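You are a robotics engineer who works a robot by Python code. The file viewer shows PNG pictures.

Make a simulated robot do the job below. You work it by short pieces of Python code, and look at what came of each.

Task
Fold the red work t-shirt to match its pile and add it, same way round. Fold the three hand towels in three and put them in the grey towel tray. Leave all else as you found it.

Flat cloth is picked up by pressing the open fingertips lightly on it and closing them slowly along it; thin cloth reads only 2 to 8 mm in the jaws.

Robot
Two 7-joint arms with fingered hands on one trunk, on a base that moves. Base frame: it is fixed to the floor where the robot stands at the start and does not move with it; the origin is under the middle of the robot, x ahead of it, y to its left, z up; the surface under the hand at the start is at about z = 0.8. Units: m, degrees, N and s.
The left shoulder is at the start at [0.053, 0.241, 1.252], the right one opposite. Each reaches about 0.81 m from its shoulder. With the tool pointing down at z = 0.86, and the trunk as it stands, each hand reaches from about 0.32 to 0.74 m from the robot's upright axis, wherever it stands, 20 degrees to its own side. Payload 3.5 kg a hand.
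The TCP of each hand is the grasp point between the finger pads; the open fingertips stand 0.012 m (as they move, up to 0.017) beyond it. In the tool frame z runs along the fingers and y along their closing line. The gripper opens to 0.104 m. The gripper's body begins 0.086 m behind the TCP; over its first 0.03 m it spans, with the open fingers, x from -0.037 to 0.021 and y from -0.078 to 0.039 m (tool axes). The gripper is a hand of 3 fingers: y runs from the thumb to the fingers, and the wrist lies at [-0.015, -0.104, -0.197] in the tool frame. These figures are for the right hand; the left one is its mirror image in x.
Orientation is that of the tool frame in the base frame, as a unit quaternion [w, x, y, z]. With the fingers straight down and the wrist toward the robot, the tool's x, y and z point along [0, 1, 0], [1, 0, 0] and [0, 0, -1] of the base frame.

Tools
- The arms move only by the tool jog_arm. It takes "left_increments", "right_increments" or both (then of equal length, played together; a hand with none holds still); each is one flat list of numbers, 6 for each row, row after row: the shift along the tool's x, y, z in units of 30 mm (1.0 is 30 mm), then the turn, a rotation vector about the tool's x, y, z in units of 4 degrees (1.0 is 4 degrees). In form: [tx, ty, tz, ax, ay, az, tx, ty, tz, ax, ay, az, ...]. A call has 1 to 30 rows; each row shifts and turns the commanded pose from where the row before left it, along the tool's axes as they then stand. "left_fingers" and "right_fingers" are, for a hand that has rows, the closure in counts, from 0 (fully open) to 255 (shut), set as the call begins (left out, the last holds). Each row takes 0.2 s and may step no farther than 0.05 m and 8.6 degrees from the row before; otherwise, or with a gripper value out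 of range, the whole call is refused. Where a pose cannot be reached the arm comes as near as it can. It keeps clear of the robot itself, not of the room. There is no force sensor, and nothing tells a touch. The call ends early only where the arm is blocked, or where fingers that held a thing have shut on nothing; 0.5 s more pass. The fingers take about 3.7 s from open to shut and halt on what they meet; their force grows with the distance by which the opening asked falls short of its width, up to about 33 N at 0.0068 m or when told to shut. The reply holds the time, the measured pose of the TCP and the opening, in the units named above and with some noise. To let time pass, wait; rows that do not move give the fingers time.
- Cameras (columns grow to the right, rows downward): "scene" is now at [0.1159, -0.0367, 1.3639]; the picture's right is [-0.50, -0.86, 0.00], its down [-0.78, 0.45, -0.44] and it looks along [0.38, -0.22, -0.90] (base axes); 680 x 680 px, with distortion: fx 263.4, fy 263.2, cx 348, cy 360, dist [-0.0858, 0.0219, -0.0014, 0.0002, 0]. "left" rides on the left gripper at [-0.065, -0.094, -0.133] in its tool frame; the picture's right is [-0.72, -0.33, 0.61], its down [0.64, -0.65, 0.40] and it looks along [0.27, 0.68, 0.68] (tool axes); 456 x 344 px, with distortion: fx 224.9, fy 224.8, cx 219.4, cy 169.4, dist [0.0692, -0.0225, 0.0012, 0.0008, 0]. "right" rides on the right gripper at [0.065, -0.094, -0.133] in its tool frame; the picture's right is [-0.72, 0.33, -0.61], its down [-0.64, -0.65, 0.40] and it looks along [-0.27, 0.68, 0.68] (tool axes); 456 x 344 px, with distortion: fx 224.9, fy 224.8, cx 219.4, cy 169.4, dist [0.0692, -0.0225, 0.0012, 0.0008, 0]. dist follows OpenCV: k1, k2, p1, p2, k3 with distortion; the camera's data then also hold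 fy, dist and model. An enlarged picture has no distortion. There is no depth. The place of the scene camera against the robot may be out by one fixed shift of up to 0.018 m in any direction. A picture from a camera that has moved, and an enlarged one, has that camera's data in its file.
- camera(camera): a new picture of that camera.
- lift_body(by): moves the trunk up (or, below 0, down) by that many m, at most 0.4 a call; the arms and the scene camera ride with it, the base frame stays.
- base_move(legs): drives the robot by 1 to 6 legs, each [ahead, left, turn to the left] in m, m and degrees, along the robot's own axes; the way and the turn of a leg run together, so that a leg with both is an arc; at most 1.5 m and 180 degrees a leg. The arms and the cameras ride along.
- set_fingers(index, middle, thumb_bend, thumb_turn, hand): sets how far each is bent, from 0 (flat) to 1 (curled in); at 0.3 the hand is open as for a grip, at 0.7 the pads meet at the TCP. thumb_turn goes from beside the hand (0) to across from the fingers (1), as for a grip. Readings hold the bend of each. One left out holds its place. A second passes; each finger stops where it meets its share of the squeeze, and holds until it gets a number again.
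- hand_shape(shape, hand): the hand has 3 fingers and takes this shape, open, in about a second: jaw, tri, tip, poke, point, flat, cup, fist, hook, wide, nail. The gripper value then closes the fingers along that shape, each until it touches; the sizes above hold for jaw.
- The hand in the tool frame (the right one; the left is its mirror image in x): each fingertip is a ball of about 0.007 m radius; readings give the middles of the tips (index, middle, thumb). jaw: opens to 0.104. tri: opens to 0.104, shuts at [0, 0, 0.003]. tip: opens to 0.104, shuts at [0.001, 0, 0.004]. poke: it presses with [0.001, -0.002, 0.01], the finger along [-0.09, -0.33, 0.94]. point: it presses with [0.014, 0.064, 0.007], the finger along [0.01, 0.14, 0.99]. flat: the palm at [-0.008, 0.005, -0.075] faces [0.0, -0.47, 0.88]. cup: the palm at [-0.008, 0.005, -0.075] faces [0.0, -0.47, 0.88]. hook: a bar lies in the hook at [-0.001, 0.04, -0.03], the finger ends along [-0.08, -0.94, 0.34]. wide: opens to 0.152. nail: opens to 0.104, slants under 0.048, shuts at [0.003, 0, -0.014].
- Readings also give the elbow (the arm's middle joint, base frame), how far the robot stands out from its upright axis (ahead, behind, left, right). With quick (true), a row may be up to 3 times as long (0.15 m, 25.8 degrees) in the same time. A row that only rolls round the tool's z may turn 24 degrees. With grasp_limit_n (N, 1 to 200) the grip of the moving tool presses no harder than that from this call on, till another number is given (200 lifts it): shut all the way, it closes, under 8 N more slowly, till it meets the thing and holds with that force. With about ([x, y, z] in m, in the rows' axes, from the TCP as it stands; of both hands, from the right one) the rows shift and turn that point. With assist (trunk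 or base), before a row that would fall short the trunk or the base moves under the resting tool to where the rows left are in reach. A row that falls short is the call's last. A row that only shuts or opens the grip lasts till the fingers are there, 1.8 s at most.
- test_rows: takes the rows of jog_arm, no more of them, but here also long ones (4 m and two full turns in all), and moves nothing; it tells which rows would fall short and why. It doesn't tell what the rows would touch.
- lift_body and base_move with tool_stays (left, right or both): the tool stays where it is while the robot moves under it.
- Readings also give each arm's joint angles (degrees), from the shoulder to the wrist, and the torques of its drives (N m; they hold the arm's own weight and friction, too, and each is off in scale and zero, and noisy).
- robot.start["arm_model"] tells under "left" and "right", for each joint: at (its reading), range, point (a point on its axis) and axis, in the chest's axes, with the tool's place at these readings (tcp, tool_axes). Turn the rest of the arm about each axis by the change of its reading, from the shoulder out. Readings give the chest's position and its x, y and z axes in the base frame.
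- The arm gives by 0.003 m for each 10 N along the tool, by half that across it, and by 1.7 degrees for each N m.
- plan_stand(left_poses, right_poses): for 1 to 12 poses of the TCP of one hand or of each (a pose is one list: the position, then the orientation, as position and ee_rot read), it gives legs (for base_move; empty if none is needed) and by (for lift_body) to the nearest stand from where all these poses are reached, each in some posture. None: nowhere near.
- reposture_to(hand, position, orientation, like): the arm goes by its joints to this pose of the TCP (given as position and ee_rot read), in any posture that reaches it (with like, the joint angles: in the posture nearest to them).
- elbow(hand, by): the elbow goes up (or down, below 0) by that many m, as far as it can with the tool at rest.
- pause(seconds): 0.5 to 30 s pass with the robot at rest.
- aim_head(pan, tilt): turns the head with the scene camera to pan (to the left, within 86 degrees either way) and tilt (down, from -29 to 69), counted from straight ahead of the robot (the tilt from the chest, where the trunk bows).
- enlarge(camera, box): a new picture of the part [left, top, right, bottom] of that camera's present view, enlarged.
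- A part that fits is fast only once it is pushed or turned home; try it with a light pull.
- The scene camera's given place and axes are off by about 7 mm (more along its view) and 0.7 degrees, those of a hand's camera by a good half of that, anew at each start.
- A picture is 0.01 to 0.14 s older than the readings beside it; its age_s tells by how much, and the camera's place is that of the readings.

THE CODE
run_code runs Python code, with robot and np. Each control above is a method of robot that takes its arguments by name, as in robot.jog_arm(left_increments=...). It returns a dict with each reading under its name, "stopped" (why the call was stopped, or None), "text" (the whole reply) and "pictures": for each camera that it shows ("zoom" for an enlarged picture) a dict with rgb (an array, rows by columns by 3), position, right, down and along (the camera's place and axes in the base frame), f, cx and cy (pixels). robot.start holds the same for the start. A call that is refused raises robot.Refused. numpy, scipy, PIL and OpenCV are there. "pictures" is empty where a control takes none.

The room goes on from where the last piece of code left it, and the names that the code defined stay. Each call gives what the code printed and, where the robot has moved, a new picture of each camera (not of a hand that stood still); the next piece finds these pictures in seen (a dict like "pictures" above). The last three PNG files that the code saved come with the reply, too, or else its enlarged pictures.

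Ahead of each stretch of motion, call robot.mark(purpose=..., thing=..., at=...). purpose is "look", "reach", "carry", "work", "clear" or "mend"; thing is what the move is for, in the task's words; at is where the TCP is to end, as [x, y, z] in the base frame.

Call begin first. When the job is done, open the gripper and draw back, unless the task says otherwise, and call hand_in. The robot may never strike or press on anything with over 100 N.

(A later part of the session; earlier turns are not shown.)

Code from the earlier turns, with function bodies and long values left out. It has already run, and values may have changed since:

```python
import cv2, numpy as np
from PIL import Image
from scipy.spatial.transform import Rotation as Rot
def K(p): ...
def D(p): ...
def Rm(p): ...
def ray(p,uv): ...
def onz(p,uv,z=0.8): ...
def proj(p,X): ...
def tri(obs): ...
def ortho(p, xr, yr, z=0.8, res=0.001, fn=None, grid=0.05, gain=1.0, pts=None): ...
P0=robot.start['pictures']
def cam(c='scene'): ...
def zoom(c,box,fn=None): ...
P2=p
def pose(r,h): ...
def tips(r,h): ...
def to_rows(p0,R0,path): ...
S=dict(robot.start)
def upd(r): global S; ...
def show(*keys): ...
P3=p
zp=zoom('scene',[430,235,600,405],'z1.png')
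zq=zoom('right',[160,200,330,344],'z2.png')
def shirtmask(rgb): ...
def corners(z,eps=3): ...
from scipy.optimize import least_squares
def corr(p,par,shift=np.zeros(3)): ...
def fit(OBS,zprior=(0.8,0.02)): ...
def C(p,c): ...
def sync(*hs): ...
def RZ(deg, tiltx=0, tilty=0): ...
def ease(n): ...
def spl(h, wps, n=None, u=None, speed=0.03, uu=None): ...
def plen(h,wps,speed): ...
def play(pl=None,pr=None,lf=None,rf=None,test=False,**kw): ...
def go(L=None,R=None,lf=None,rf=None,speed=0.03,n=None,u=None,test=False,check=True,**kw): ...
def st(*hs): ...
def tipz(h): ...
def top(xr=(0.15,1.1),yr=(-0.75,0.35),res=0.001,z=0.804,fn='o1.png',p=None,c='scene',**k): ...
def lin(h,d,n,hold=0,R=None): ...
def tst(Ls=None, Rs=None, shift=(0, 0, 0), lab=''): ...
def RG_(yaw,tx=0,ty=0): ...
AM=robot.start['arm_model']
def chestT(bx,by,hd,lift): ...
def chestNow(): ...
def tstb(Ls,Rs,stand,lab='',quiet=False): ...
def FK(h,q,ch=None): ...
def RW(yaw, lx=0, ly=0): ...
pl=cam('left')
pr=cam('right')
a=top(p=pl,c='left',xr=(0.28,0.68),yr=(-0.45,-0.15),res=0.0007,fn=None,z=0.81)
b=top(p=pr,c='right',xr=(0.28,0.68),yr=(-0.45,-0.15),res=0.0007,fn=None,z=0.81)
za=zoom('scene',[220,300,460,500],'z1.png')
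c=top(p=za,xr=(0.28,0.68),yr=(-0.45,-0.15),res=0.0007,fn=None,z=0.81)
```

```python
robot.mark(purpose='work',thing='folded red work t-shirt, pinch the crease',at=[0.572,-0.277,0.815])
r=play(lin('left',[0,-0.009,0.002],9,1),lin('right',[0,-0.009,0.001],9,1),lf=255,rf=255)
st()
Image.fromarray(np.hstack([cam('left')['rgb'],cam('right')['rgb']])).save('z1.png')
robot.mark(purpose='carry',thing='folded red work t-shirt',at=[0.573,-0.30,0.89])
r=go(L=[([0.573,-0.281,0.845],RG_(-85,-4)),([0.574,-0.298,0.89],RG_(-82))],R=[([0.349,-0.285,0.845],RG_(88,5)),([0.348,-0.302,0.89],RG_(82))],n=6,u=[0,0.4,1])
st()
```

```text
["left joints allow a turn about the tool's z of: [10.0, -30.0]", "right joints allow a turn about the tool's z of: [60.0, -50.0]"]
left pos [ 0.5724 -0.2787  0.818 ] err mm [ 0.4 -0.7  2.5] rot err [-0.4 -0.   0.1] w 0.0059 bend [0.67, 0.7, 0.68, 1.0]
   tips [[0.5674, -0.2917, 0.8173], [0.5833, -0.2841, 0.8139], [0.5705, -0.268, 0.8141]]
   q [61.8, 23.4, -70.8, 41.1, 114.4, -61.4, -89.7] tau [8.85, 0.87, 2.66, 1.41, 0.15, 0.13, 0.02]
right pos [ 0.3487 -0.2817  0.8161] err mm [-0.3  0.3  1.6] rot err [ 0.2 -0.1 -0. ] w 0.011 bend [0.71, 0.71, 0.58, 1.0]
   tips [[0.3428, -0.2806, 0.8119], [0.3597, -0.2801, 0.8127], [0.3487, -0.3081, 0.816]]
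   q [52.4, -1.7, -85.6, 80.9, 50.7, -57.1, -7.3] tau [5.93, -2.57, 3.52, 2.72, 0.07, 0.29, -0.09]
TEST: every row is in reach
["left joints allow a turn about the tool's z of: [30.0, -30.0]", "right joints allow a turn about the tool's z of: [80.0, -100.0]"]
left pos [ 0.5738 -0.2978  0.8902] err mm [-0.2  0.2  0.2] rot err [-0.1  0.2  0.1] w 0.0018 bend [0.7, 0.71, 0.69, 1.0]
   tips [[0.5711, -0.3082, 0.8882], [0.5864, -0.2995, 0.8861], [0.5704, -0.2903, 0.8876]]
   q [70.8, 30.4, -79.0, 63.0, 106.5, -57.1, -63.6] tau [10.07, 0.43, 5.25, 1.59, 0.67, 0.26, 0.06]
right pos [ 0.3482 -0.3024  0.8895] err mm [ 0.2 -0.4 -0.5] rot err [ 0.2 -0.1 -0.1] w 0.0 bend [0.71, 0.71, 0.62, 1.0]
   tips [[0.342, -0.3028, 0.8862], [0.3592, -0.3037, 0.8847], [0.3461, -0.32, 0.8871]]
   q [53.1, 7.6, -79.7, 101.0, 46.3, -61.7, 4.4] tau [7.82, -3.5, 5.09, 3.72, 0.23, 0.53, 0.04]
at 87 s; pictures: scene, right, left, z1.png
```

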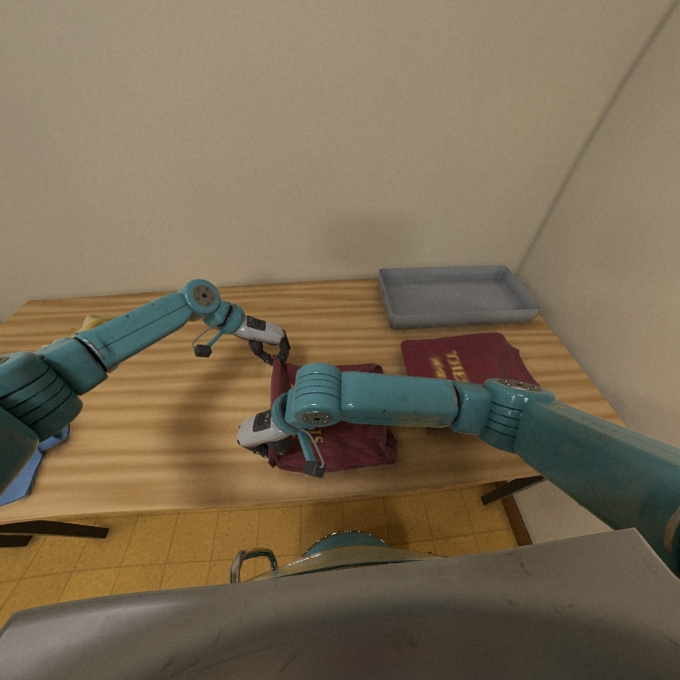

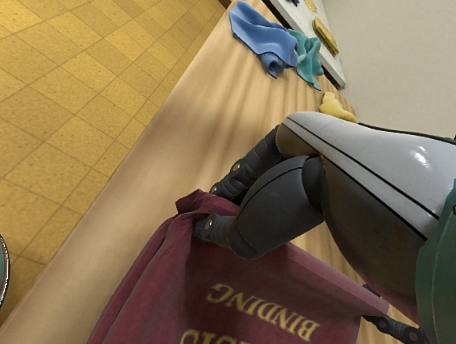

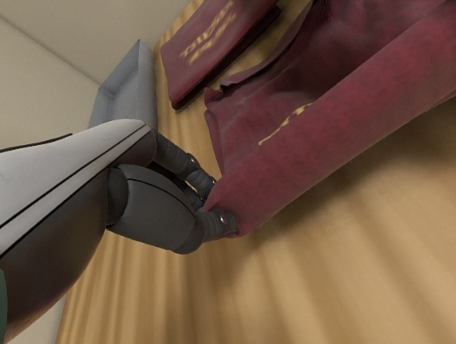

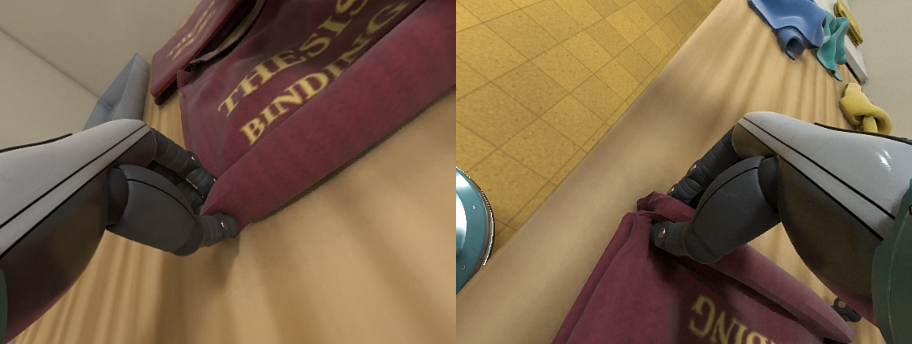

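```python
pn=C(cam(),'scene')
def vline(obs):
    A=[];b=[]
    for p,uv in obs:
        d=ray(p,uv)[0]; n=np.array([-d[1],d[0]]); n/=np.linalg.norm(n); A.append(n); b.append(n@p['position'][:2])
    x=np.linalg.lstsq(np.array(A),np.array(b),rcond=None)[0]; return x,np.array(A)@x-b
print(vline([(pn,(600,124)),(pn,(530,245)),(C(P2,'scene'),(291,145)),(C(P2,'scene'),(300,240)),(C(P0['scene'],'scene'),(497,58)),(C(P3,'scene'),(600,145))]))
z=zoom('scene',[470,450,570,560],'z1.png'); zw=z
def IK(h,p,R,q0,ch,w=None):
    def f(q):
        P,Rt=FK(h,q,ch); return np.r_[(P[-1]-p)*1000,(Rt.inv()*R).as_rotvec()*300,(q-q0)*0.01]
    rg=np.array(AM[h]['range']); s=least_squares(f,np.clip(q0,rg[:,0]+.1,rg[:,1]-.1),bounds=(rg[:,0],rg[:,1])); return s.x,np.linalg.norm(s.fun[:6])
def worst_elbow(h,p,R,ch):
    c,Rc=ch; sh=c+Rc.apply(AM[h]['point'][1]); wr=np.array(p)+R.apply([-0.015 if h=='right' else 0.015,-0.104,-0.197])
    d=np.linalg.norm(wr-sh); a,b=0.303,0.28; t=(a*a-b*b+d*d)/(2*d); rad=np.sqrt(max(0,a*a-t*t)); u=(wr-sh)/d
    return (sh+u*t)[1]-rad*np.sqrt(1-u[1]**2),wr
for stand in [(0.02,-0.65,-30,0),(0.02,-0.62,-30,0),(0.02,-0.62,-35,0),(0.02,-0.60,-35,0)]:
  for ll,lr in ((-30,-10),(-35,-20)):
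    Ls=[([0.655,-0.8,1.235],RW(-70,0,ll)),([0.655,-1.0,1.22],RW(-70,0,ll)),([0.655,-0.85,1.04],RW(-70,0,ll*0.6)),([0.655,-0.655,0.85],RW(-75)),([0.655,-0.61,0.86],RW(-75))]
    Rs=[([0.43,-0.8,1.235],RW(60,-15,lr)),([0.43,-1.0,1.22],RW(60,-25,lr)),([0.43,-0.85,1.04],RW(65,-15,lr*0.6)),([0.43,-0.655,0.85],RW(70)),([0.43,-0.61,0.86],RW(70))]
    tstb(Ls,Rs,stand,f'{stand} {ll} {lr}'); print('   ',[np.round(worst_elbow('right',a,b,chestT(*stand))[0],3) for a,b in Rs])
```

```text
(array([ 1.0459, -1.2267]), array([ 0.0024, -0.0055,  0.0026, -0.0037, -0.    ,  0.0042]))
(0.02, -0.65, -30, 0) -30 -10 every row is in reach
    [np.float64(-1.052), np.float64(-1.125), np.float64(-1.092), np.float64(-0.95), np.float64(-0.915)]
(0.02, -0.65, -30, 0) -35 -20 every row is in reach
    [np.float64(-1.072), np.float64(-1.145), np.float64(-1.103), np.float64(-0.95), np.float64(-0.915)]
(0.02, -0.62, -30, 0) -30 -10 every row is in reach
    [np.float64(-1.039), np.float64(-1.102), np.float64(-1.075), np.float64(-0.943), np.float64(-0.911)]
(0.02, -0.62, -30, 0) -35 -20 every row is in reach
    [np.float64(-1.06), np.float64(-1.122), np.float64(-1.087), np.float64(-0.943), np.float64(-0.911)]
(0.02, -0.62, -35, 0) -30 -10 every row is in reach
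    [np.float64(-1.025), np.float64(-1.085), np.float64(-1.06), np.float64(-0.923), np.float64(-0.892)]
(0.02, -0.62, -35, 0) -35 -20 every row is in reach
    [np.float64(-1.047), np.float64(-1.107), np.float64(-1.072), np.float64(-0.923), np.float64(-0.892)]
(0.02, -0.6, -35, 0) -30 -10 every row is in reach
    [np.float64(-1.015), np.float64(-1.068), np.float64(-1.048), np.float64(-0.918), np.float64(-0.888)]
(0.02, -0.6, -35, 0) -35 -20 every row is in reach
    [np.float64(-1.037), np.float64(-1.091), np.float64(-1.06), np.float64(-0.918), np.float64(-0.888)]
at 91 s; pictures: scene, z1.png
```

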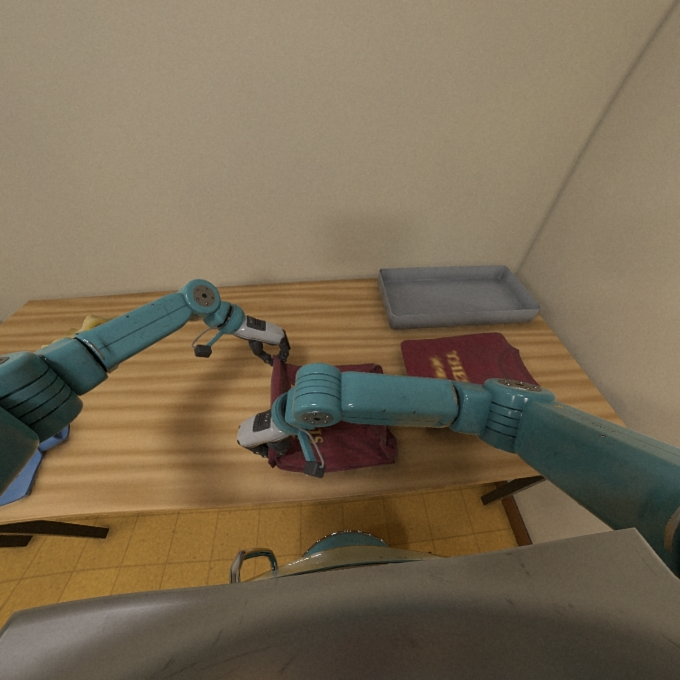

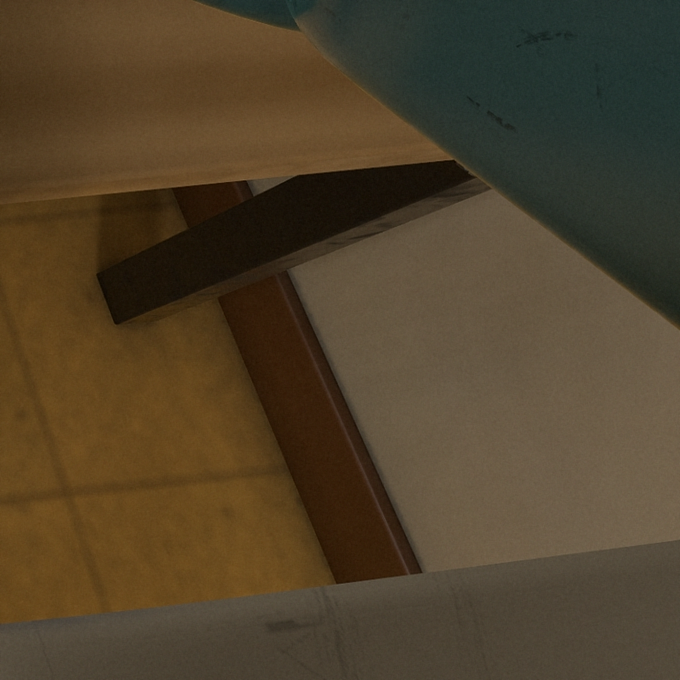

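```python
def xform(pR,frm,to):
    # world pose for stand frm -> world pose for stand to (same in the robot's frame)
    p,R=pR; Ra=Rot.from_euler('z',frm[2],degrees=True); Rb=Rot.from_euler('z',to[2],degrees=True); T=Rb*Ra.inv()
    return T.apply(np.array(p)-[frm[0],frm[1],0])+[to[0],to[1],0],T*R
def drive(x,y,hd=0,**kw):
    bx,by,bh=S['robot x, y, heading']; d=Rot.from_euler('z',-bh,degrees=True).apply([x-bx,y-by,0])
    r=upd(robot.base_move(legs=[[float(d[0]),float(d[1]),float(hd-bh)]],**kw)); sync(); print('stand',S['robot x, y, heading']); return r
ST=(0.02,-0.61,-33); now=S['robot x, y, heading']
Lt=xform(([0.654,-0.87,1.24],RW(-70,0,-28)),ST,now); Rt=xform(([0.428,-0.87,1.24],RW(60,-15,-12)),ST,now)
print(Lt[0],Rt[0])
robot.mark(purpose='carry',thing='folded red work t-shirt',at=Lt[0].tolist())
Lw=[([0.58,-0.37,1.08],RW(-72,0,-12)),Lt]; Rw=[([0.355,-0.385,1.08],RW(84,-5,-6)),Rt]
r=go(L=Lw,R=Rw,n=20,u=[0,0.5,1])
st(); show('right_elbow')
za=zoom('scene',[150,200,510,560],'z1.png')
```

```text
[ 0.6936 -0.3018  1.24  ] [ 0.5053 -0.4269  1.24  ]
TEST: every row is in reach
["left joints allow a turn about the tool's z of: [50.0, -80.0]", "right joints allow a turn about the tool's z of: [160.0, -70.0]"]
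left pos [ 0.6923 -0.3021  1.2404] err mm [-1.3 -0.3  0.4] rot err [-0.3  0.  -0.1] w 0.0018 bend [0.7, 0.7, 0.69, 1.0]
   tips [[0.6987, -0.3108, 1.2384], [0.7027, -0.2941, 1.2427], [0.6861, -0.2982, 1.2354]]
   q [110.2, 27.2, -85.5, 76.6, 66.2, -61.5, 9.7] tau [10.73, 0.16, 5.36, -0.55, -0.78, 0.48, 0.13]
right pos [ 0.5059 -0.426   1.2392] err mm [ 0.6  0.9 -0.8] rot err [0.3 0.3 0.1] w 0.0 bend [0.71, 0.71, 0.62, 1.0]
   tips [[0.5011, -0.4279, 1.2343], [0.5176, -0.4249, 1.2373], [0.5058, -0.444, 1.2388]]
   q [94.8, 12.4, -51.5, 88.3, 82.9, -93.1, -24.5] tau [11.03, 0.76, 6.09, 1.61, 0.09, 0.22, 0.12]
time_s 95.3
left_position [0.6923, -0.3021, 1.2404]
left_ee_rot [-0.015, 0.866, 0.434, 0.247]
left_grip_width 0.0018
right_position [0.5059, -0.426, 1.2392]
right_ee_rot [0.154, -0.018, 0.987, -0.045]
right_grip_width 0.0
robot x, y, heading [0.0216, -0.4361, 0.6]
right_elbow [0.379, -0.718, 1.269]
at 95 s; pictures: scene, right, left, z1.png
```

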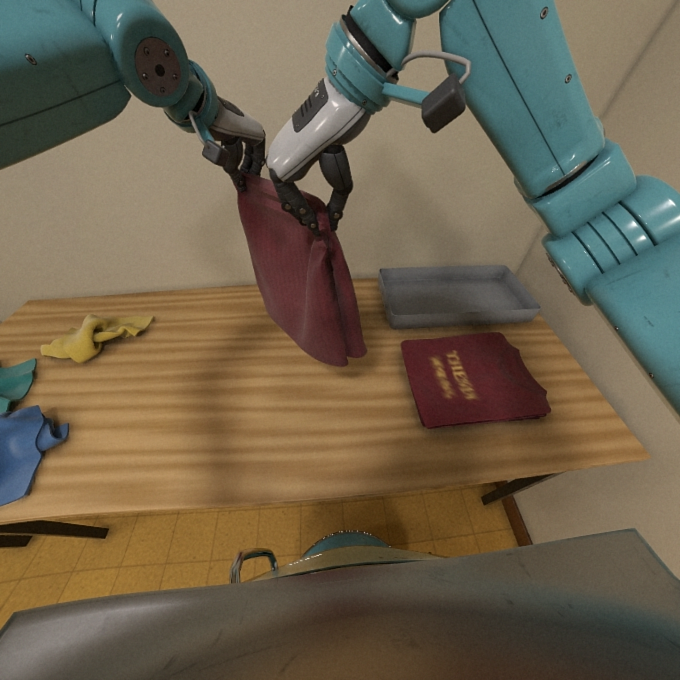

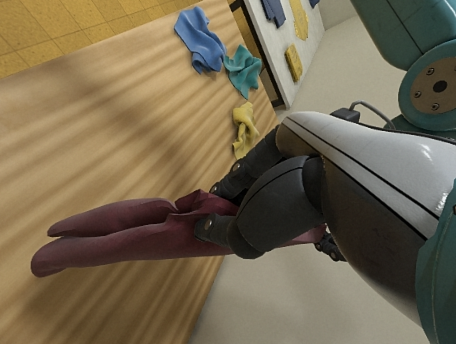

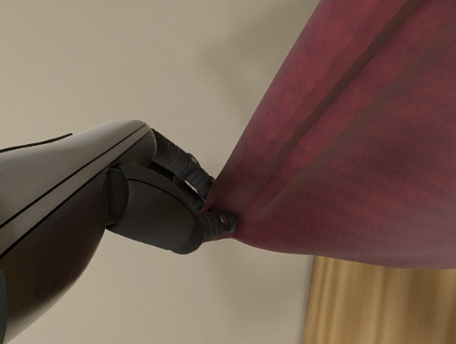

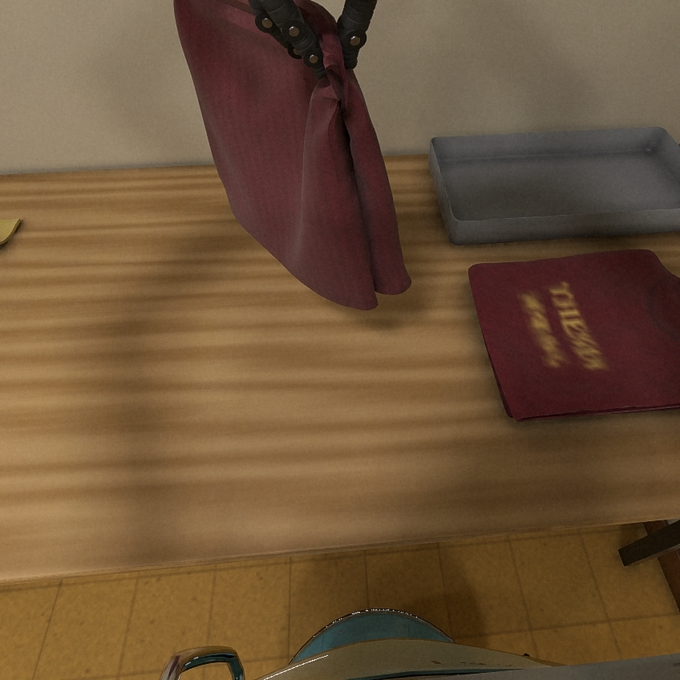

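```python
zp2=zoom('scene',[385,290,565,450],'z1.png')
top(p=zp2,xr=(0.35,0.75),yr=(-1.05,-0.58),res=0.0005,z=0.825,fn='o1.png')
zr_=zoom('right',[20,180,160,290],'z2.png'); pr=cam('right')
print(tri([(C(za,'scene'),(368,309)),(C(pr,'right'),(48,233))]),tri([(C(za,'scene'),(400,294)),(C(pr,'right'),(32,268))]))
print(tri([(C(zp2,'scene'),proj(zp2,onz(za,(514,418),0.82))[0]),(C(zp,'scene'),(168,547)),(C(zq,'right'),(61,108))]))
```

```text
(array([ 0.4989, -0.4587,  0.9493]), [np.float64(0.002739277606829955), np.float64(0.0027392776068298885)]) (array([ 0.5184, -0.4995,  0.9498]), [np.float64(0.0025696142161078504), np.float64(0.002569614216107743)])
(array([ 0.4012, -0.6388,  0.8206]), [np.float64(0.0014427574151995126), np.float64(0.0015505721435395148), np.float64(0.0005477508302476002)])
at 96 s; pictures: z1.png, o1.png, z2.png
```

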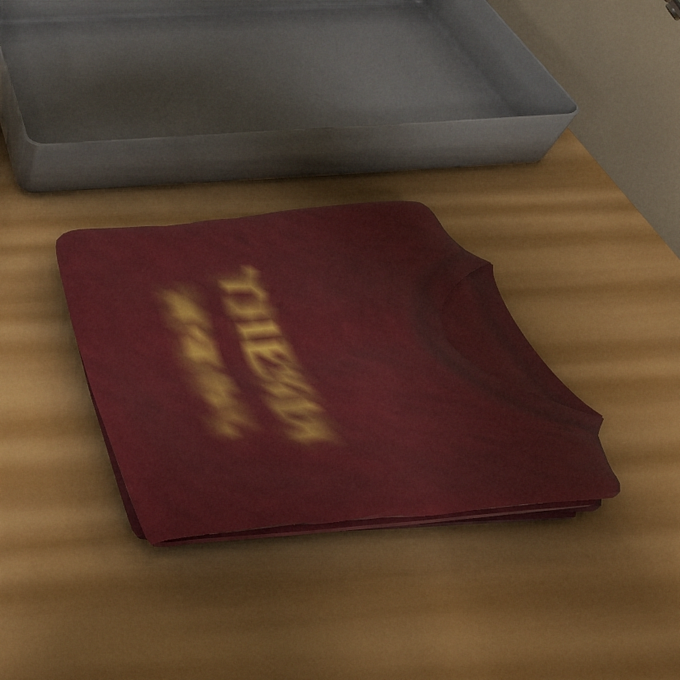

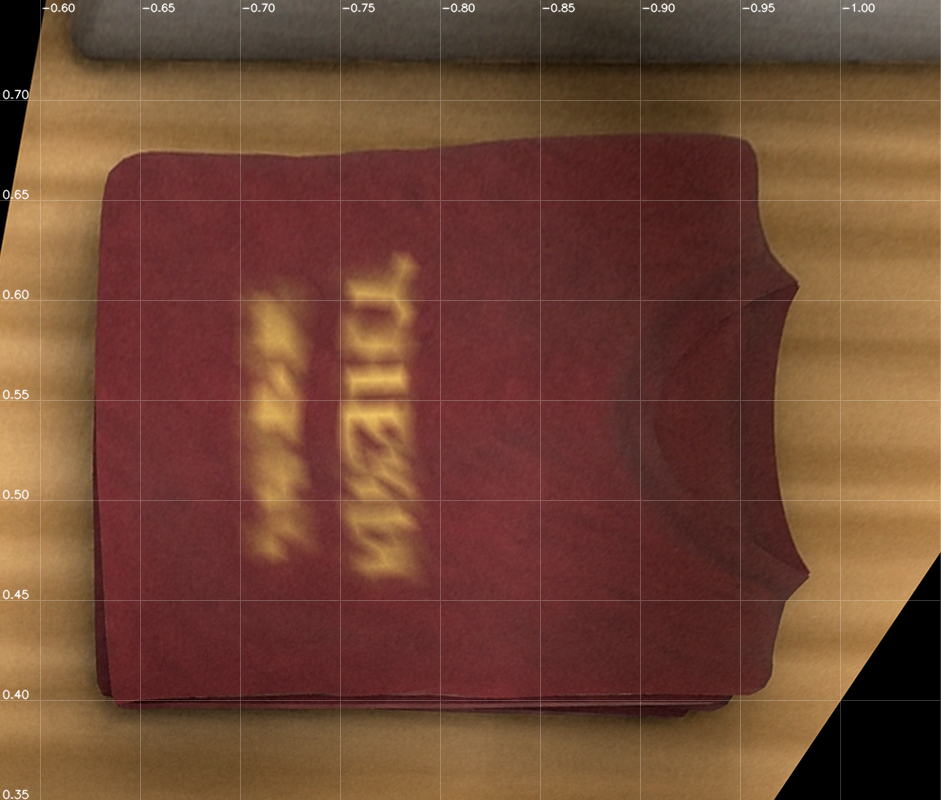

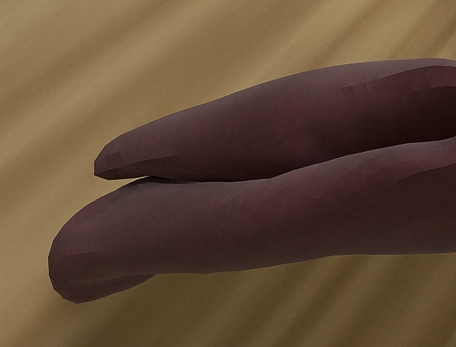

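```python
robot.mark(purpose='carry',thing='folded red work t-shirt to its pile',at=[0.653,-0.99,1.18])
r=drive(*ST); show('right_elbow','stands out')
Lw=[([0.653,-0.995,1.185],RW(-72,0,-28))]; Rw=[([0.427,-0.995,1.185],RW(62,-25,-10))]
r=go(L=Lw,R=Rw,n=10)
st(); show('right_elbow')
za=zoom('scene',[200,180,480,460],'z1.png')
```

```text
stand [-0.0267, -0.6, -33.6]
time_s 98.8
left_position [0.6032, -0.8576, 1.2404]
left_ee_rot [0.055, 0.955, 0.164, 0.242]
left_grip_width 0.0016
right_position [0.3785, -0.8577, 1.239]
right_ee_rot [0.136, 0.268, 0.95, -0.087]
right_grip_width 0.0
robot x, y, heading [-0.0267, -0.6, -33.6]
right_elbow [0.112, -1.03, 1.268]
stands out [0.7, 0.24, 0.42, 0.36]
TEST: left hand would fall short: row 8, 9, 10 (row 8: the arm is stretched; short by 0.014 m and 0.0 degrees; no clear posture reaches the last pose from here; it does with the base 0.1 m ahead and 0.0 to the left; with assist the robot looks for a place from which the rows are in reach)
Traceback (most recent call last):
  File "code47", line 4, in <module>
    r=go(L=Lw,R=Rw,n=10)
  File "code12", line 58, in go
    if check and not play(pl,pr,test=True): raise RuntimeError('out of reach')
                                            ^^^^^^^^^^^^^^^^^^^^^^^^^^^^^^^^^^
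RuntimeError: out of reach
at 99 s; pictures: scene, right, left
```

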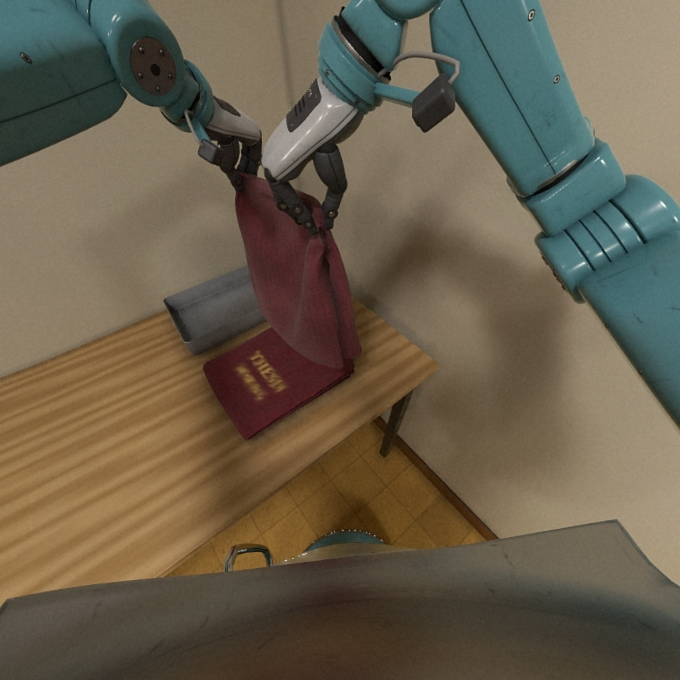

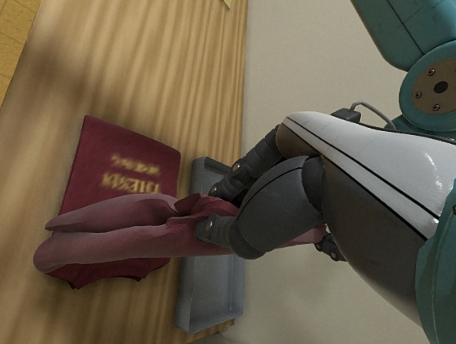

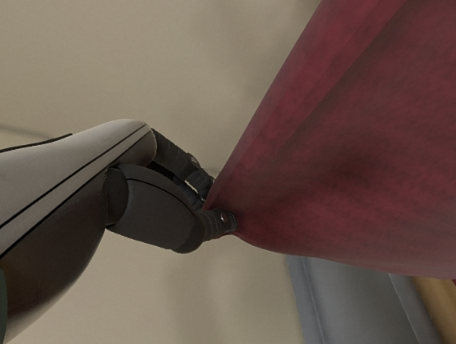

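```python
def drive(x,y,hd=0,**kw):
    bx,by,bh=S['robot x, y, heading']; th=hd-bh
    d=Rot.from_euler('z',-bh-th/2,degrees=True).apply([x-bx,y-by,0])/np.sinc(np.radians(th)/2/np.pi)
    r=upd(robot.base_move(legs=[[float(d[0]),float(d[1]),float(th)]],**kw)); sync(); print('stand',S['robot x, y, heading']); return r
r=drive(0.024,-0.622,-33.6)
r=go(L=Lw,R=Rw,n=9)
st(); show('right_elbow')
za=zoom('scene',[200,180,480,460],'z1.png')
```

```text
stand [0.0239, -0.62, -33.4]
TEST: every row is in reach
["left joints allow a turn about the tool's z of: [10.0, -60.0]", "right joints allow a turn about the tool's z of: [100.0, -100.0]"]
left pos [ 0.6528 -0.9952  1.1849] err mm [-0.2 -0.2 -0.1] rot err [ 0.2  0.3 -0.3] w 0.0014 bend [0.7, 0.71, 0.69, 1.0]
   tips [[0.6542, -1.006, 1.1817], [0.6659, -0.9946, 1.1873], [0.6496, -0.99, 1.1808]]
   q [103.7, 1.6, -85.2, 41.7, 64.9, -52.9, -0.3] tau [12.01, 1.46, 3.53, 0.14, -0.57, 0.61, 0.11]
right pos [ 0.4272 -0.9948  1.1843] err mm [ 0.2  0.2 -0.7] rot err [ 0.  -0.1 -0.1] w 0.0 bend [0.72, 0.71, 0.62, 1.0]
   tips [[0.4216, -0.9952, 1.1804], [0.4375, -1.0006, 1.183], [0.4189, -1.0109, 1.1862]]
   q [90.6, 21.9, -54.7, 85.7, 79.0, -94.4, -41.3] tau [11.85, 0.31, 6.17, 1.74, 0.04, -0.03, 0.15]
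time_s 105.6
left_position [0.6528, -0.9952, 1.1849]
left_ee_rot [0.049, 0.957, 0.152, 0.243]
left_grip_width 0.0014
right_position [0.4272, -0.9948, 1.1843]
right_ee_rot [0.139, 0.251, 0.942, -0.177]
right_grip_width 0.0
robot x, y, heading [0.0241, -0.6201, -33.4]
right_elbow [0.128, -1.087, 1.246]
at 106 s; pictures: scene, right, left, z1.png
```

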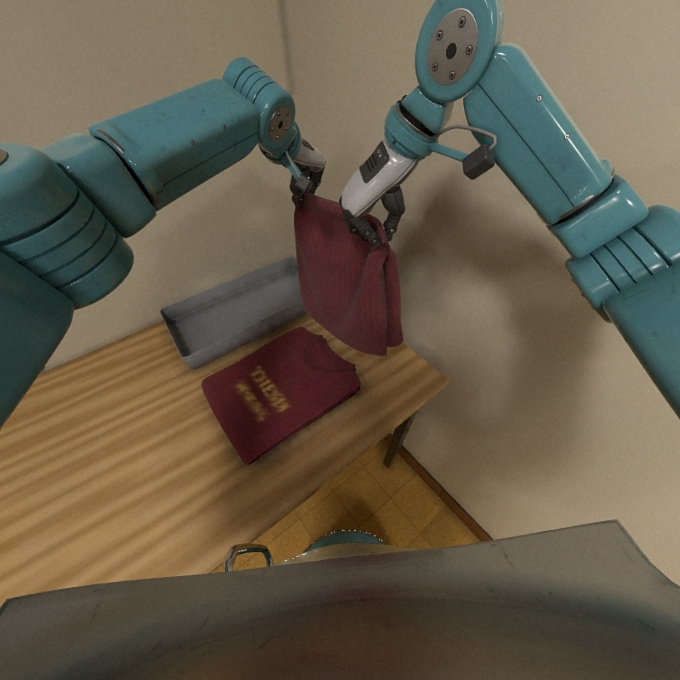

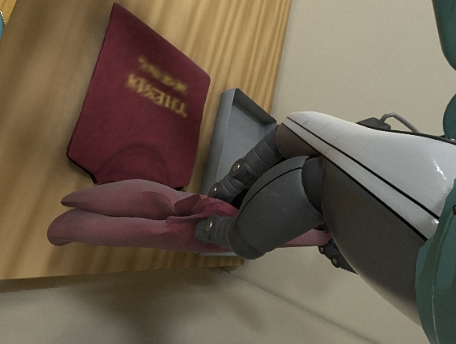

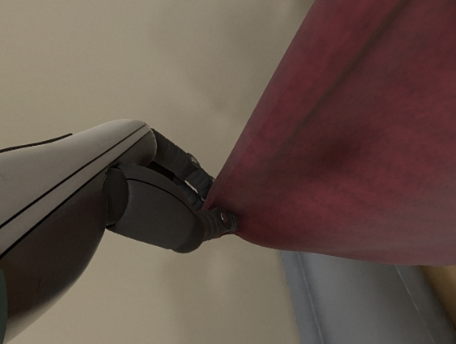

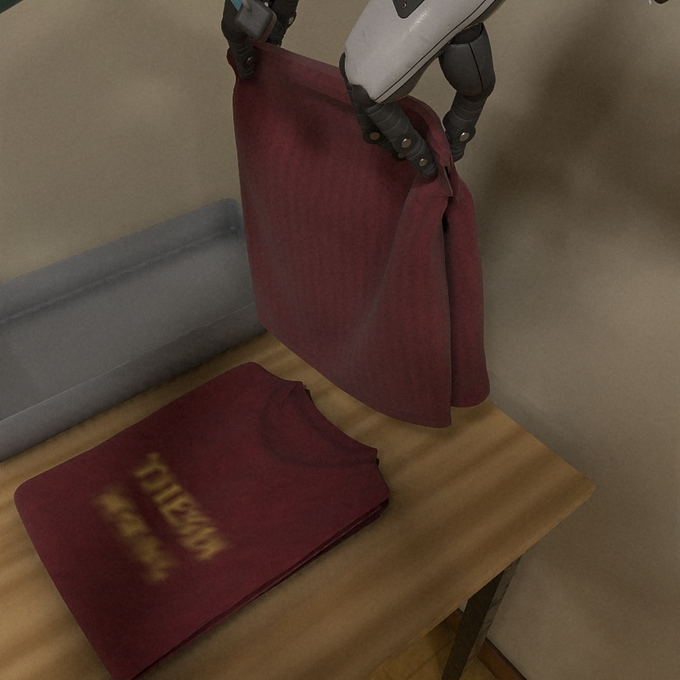

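```python
show()
za=zoom('scene',[200,180,480,460]); zr_=zoom('right',[30,160,190,280],'z2.png'); pr=cam('right')
print(tri([(C(za,'scene'),(450,427)),(C(pr,'right'),(61,203))]),tri([(C(za,'scene'),(487,400)),(C(pr,'right'),(49,238))]))
p=C(za,'scene')
for uv in [(262,323),(330,375),(400,420),(450,427)]:
    d=ray(p,uv)[0]; print(uv,[np.round(p['position']+d*(y-p['position'][1])/d[1],3) for y in (-0.98,-1.0)])
```

```text
time_s 105.6
left_position [0.6528, -0.9952, 1.1849]
left_ee_rot [0.049, 0.957, 0.152, 0.243]
left_grip_width 0.0014
right_position [0.4272, -0.9948, 1.1843]
right_ee_rot [0.139, 0.251, 0.942, -0.177]
right_grip_width 0.0
robot x, y, heading [0.0241, -0.6201, -33.4]
(array([ 0.3935, -1.0277,  0.899 ]), [np.float64(8.415403261726942e-05), np.float64(8.415403261732855e-05)]) (array([ 0.3902, -1.076 ,  0.9112]), [np.float64(0.0009596122144806111), np.float64(0.0009596122144806476)])
(262, 323) [array([ 0.686, -0.98 ,  0.87 ]), array([ 0.725, -1.   ,  0.834])]
(330, 375) [array([ 0.54 , -0.98 ,  0.891]), array([ 0.568, -1.   ,  0.856])]
(400, 420) [array([ 0.42 , -0.98 ,  0.921]), array([ 0.44 , -1.   ,  0.888])]
(450, 427) [array([ 0.356, -0.98 ,  0.97 ]), array([ 0.372, -1.   ,  0.94 ])]
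at 107 s; pictures: z2.png
```

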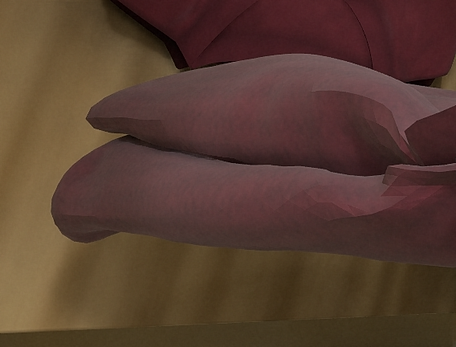

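```python
robot.mark(purpose='carry',thing='folded red work t-shirt, lay it on its pile',at=[0.653,-0.69,0.885])
Lw=[([0.653,-0.96,1.135],RW(-72,0,-25)),([0.653,-0.815,1.0],RW(-76,-5,-14)),([0.653,-0.69,0.885],RW(-80,-10,-3))]
Rw=[([0.427,-0.96,1.135],RW(62,-25,-9)),([0.427,-0.815,1.0],RW(68,-20,-5)),([0.427,-0.69,0.885],RW(72,-8,0))]
r=go(L=Lw,R=Rw,n=22)
st(); show('right_elbow')
za=zoom('scene',[150,290,400,510],'z1.png')
top(p=za,xr=(0.3,0.78),yr=(-1.1,-0.55),res=0.0007,z=0.835,fn='o1.png')
```

```text
TEST: every row is in reach
["left joints allow a turn about the tool's z of: [60.0, 0.0]", "right joints allow a turn about the tool's z of: [100.0, -30.0]"]
left pos [ 0.6531 -0.6899  0.8851] err mm [0.1 0.1 0.1] rot err [ 0.1  0.2 -0.2] w 0.0011 bend [0.69, 0.71, 0.69, 1.0]
   tips [[0.6501, -0.7013, 0.884], [0.6649, -0.6914, 0.8828], [0.6472, -0.685, 0.8811]]
   q [62.7, 55.5, -78.3, 77.2, 111.8, -29.8, -50.1] tau [8.62, 3.4, 5.12, 0.97, 0.31, 0.29, 0.15]
right pos [ 0.4269 -0.6897  0.8859] err mm [-0.1  0.3  0.9] rot err [ 0.2 -0.   0. ] w 0.0 bend [0.71, 0.71, 0.62, 1.0]
   tips [[0.4206, -0.6897, 0.8828], [0.4373, -0.6926, 0.881], [0.421, -0.7062, 0.8853]]
   q [67.0, -6.5, -85.1, 71.6, 74.7, -60.7, -32.8] tau [8.77, -2.88, 6.08, 3.3, 0.29, 0.21, 0.08]
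time_s 111.8
left_position [0.6531, -0.6899, 0.8851]
left_ee_rot [0.101, 0.991, 0.086, 0.021]
left_grip_width 0.0011
right_position [0.4269, -0.6897, 0.8859]
right_ee_rot [0.013, 0.156, 0.986, -0.058]
right_grip_width 0.0
robot x, y, heading [0.0241, -0.6201, -33.4]
right_elbow [0.19, -0.944, 1.115]
at 112 s; pictures: scene, right, left, z1.png, o1.png
```

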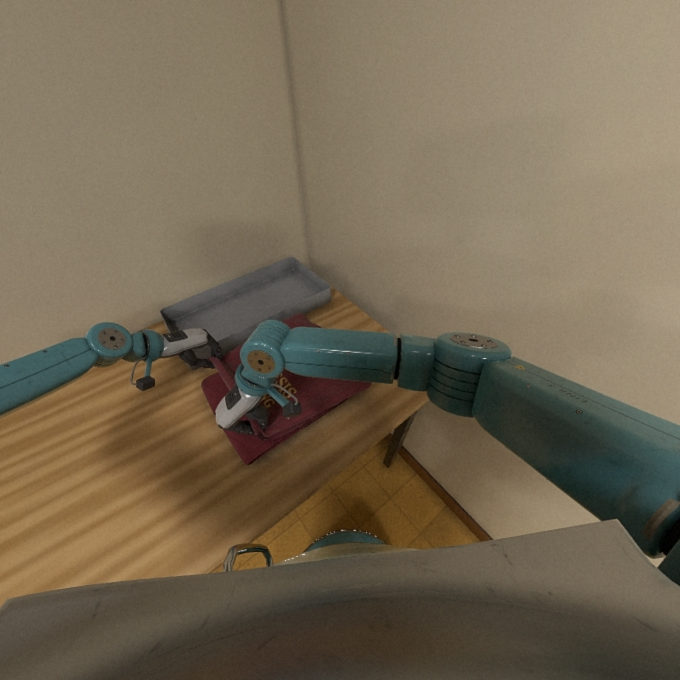

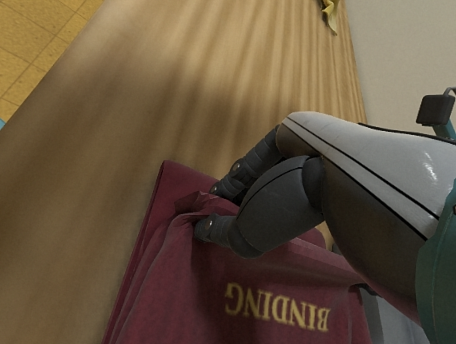

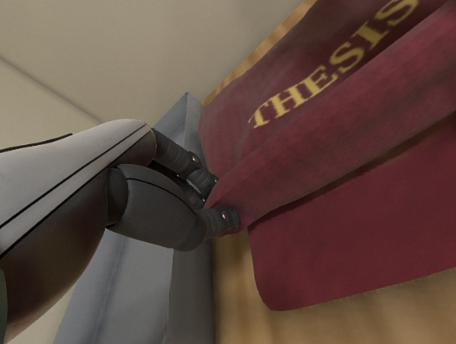

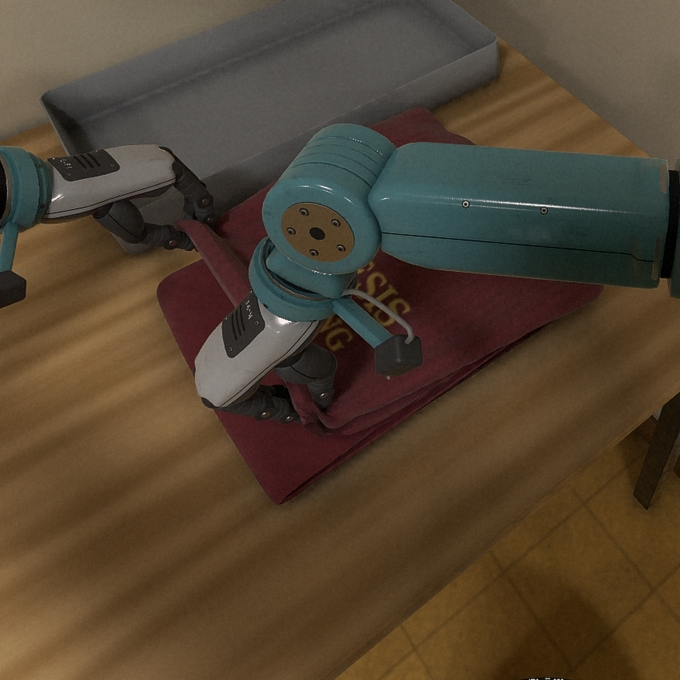

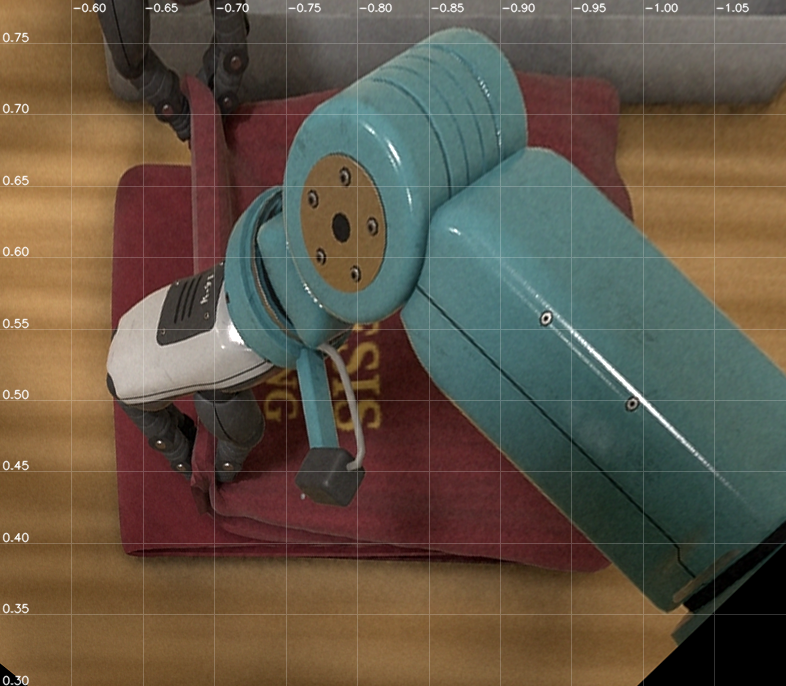

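```python
r=go(L=[([0.653,-0.653,0.85],RW(-80,-12,0))],R=[([0.427,-0.653,0.85],RW(74,-10,0))],n=6)
st()
robot.mark(purpose='clear',thing='folded red work t-shirt on its pile',at=[0.653,-0.6,0.93])
r=go(L=[([0.653,-0.646,0.852],RW(-80,-8,0))],R=[([0.427,-0.646,0.852],RW(74,-6,0))],n=7,lf=140,rf=140)
Image.fromarray(np.hstack([cam('left')['rgb'],cam('right')['rgb']])).save('z2.png')
r=go(L=[([0.653,-0.635,0.89],RW(-78,-3,0)),([0.64,-0.52,0.96],RW(-70))],R=[([0.427,-0.635,0.89],RW(72,-3,0)),([0.33,-0.70,0.97],RW(35)),([0.25,-0.85,1.0],RW(-5))],n=16)
za=zoom('scene',[180,290,400,490],'z1.png')
top(p=za,xr=(0.3,0.78),yr=(-1.1,-0.55),res=0.0007,z=0.84,fn='o1.png')
```

```text
TEST: every row is in reach
["left joints allow a turn about the tool's z of: [50.0, -10.0]", "right joints allow a turn about the tool's z of: [80.0, -20.0]"]
left pos [ 0.6528 -0.6569  0.8551] err mm [-0.2 -3.9  5.1] rot err [-0.6  0.1 -0.1] w 0.0005 bend [0.68, 0.72, 0.7, 0.99]
   tips [[0.6486, -0.6686, 0.8553], [0.663, -0.6564, 0.8512], [0.6446, -0.6522, 0.852]]
   q [52.5, 55.4, -68.6, 70.1, 124.6, -34.6, -67.3] tau [4.48, 7.23, 2.52, -0.32, -0.41, -0.21, -0.09]
right pos [ 0.4276 -0.6547  0.8551] err mm [ 0.6 -1.7  5.1] rot err [ 0.3 -0.4  0.2] w 0.0 bend [0.71, 0.71, 0.62, 1.0]
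   tips [[0.4218, -0.6533, 0.8519], [0.4376, -0.6584, 0.8508], [0.4222, -0.6713, 0.8551]]
   q [64.0, -14.3, -88.0, 62.3, 72.0, -58.7, -35.0] tau [4.74, -5.3, 1.64, 3.06, 0.59, 0.6, 0.18]
TEST: every row is in reach
["left joints allow a turn about the tool's z of: [50.0, -10.0]", "right joints allow a turn about the tool's z of: [80.0, -20.0]"]
TEST: right hand would fall short: row 8, 9, 10, 11 (row 8: the arm would meet the robot's body; short by 0.004 m and 1.0 degrees; the last pose is in reach with the trunk moved by 0.1 m; with assist the robot looks for a place from which the rows are in reach)
Traceback (most recent call last):
  File "code51", line 6, in <module>
    r=go(L=[([0.653,-0.635,0.89],RW(-78,-3,0)),([0.64,-0.52,0.96],RW(-70))],R=[([0.427,-0.635,0.89],RW(72,-3,0)),([0.33,-0.70,0.97],RW(35)),([0.25,-0.85,1.0],RW(-5))],n=16)
  File "code12", line 58, in go
    if check and not play(pl,pr,test=True): raise RuntimeError('out of reach')
                                            ^^^^^^^^^^^^^^^^^^^^^^^^^^^^^^^^^^
RuntimeError: out of reach
at 119 s; pictures: scene, right, left, z2.png
```

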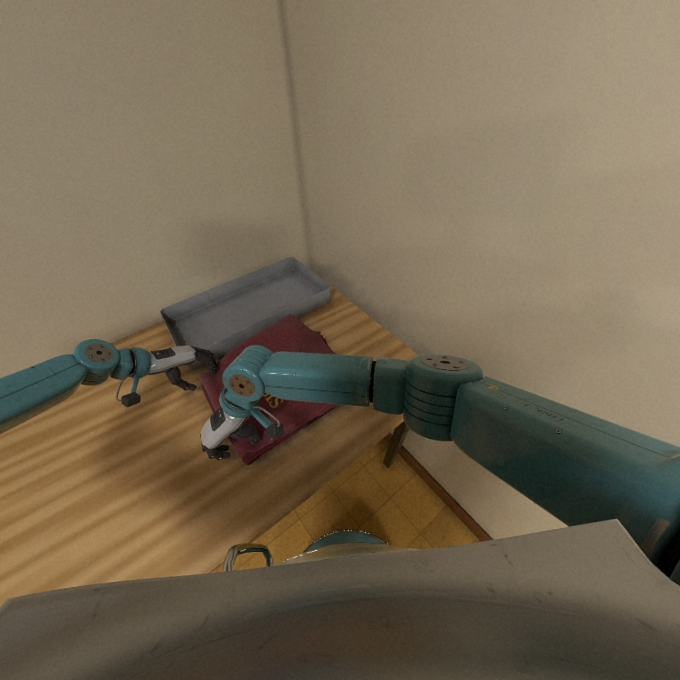

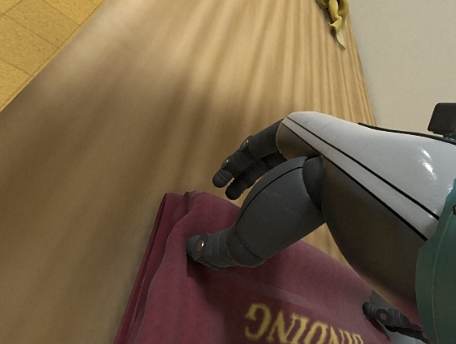

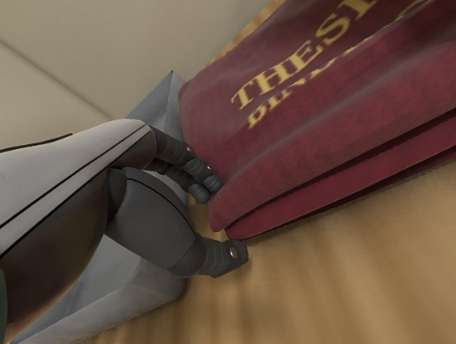

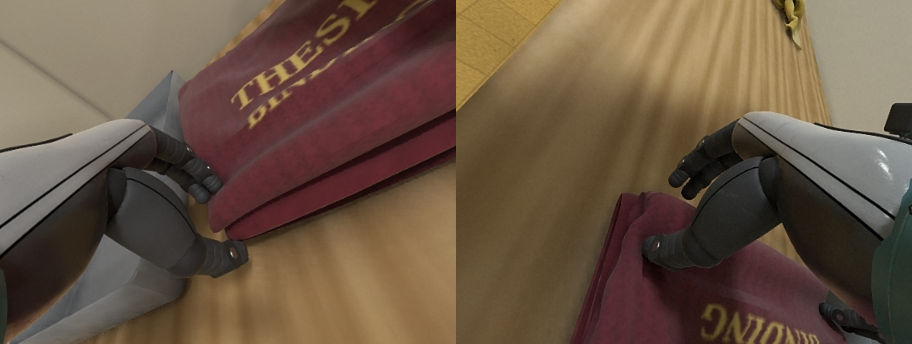

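```python
robot.mark(purpose='clear',thing='folded red work t-shirt on its pile',at=[0.62,-0.56,1.1])
r=go(L=[([0.653,-0.64,0.90],RW(-78,-3,0)),([0.62,-0.56,1.10],RW(-65))],R=[([0.427,-0.64,0.90],RW(72,-3,0)),([0.43,-0.76,1.14],RW(25))],n=13,u=[0,0.22,1])
za=zoom('scene',[180,290,400,490],'z1.png')
top(p=za,xr=(0.3,0.78),yr=(-1.1,-0.55),res=0.0007,z=0.845,fn='o1.png')
```

```text
TEST: every row is in reach
["left joints allow a turn about the tool's z of: [160.0, -180.0]", "right joints allow a turn about the tool's z of: [110.0, -100.0]"]
at 123 s; pictures: scene, right, left, z1.png, o1.png
```

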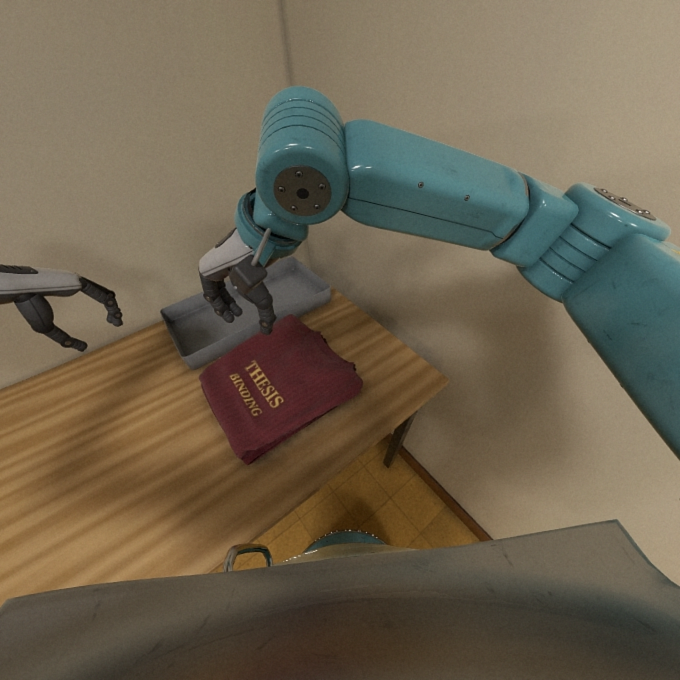

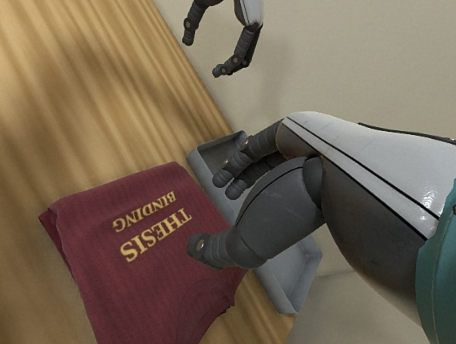

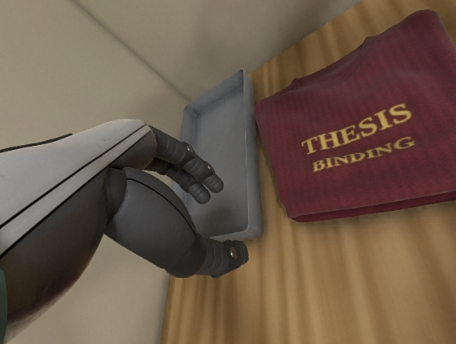

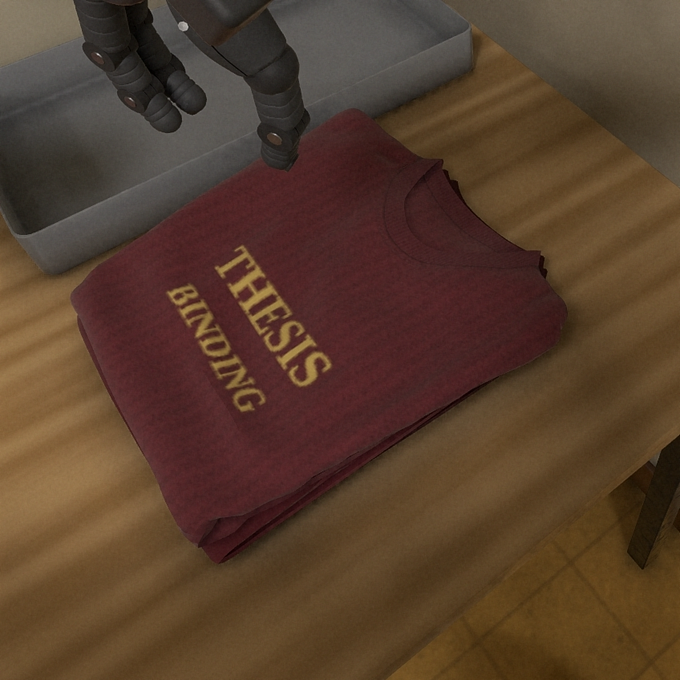

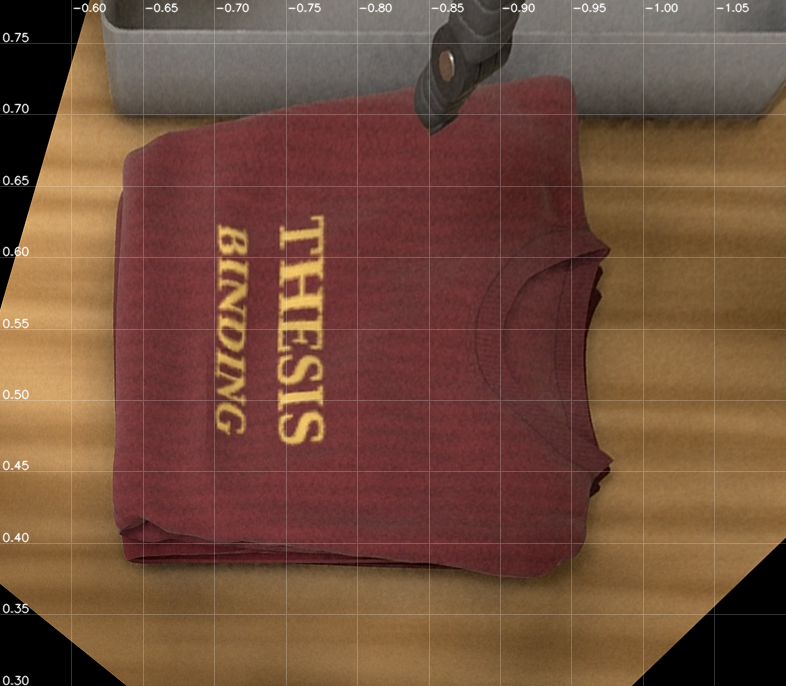

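```python
zl_=zoom('left',[240,0,456,235],'z2.png'); zr_=zoom('right',[25,150,270,344],'z3.png')
ims=[top(p=p_,c=c_,xr=(0.33,0.76),yr=(-1.03,-0.58),res=0.0009,z=0.85,fn=None) for p_,c_ in ((za,'scene'),(zl_,'left'),(zr_,'right'))]
Image.fromarray(np.hstack(ims)).save('o1.png')
print([np.round(p_['position'],3) for p_ in (za,zl_,zr_)])
```

```text
[array([ 0.14 , -0.708,  1.382]), array([ 0.519, -0.5  ,  1.23 ]), array([ 0.315, -0.742,  1.27 ])]
at 123 s; pictures: z2.png, z3.png, o1.png
```

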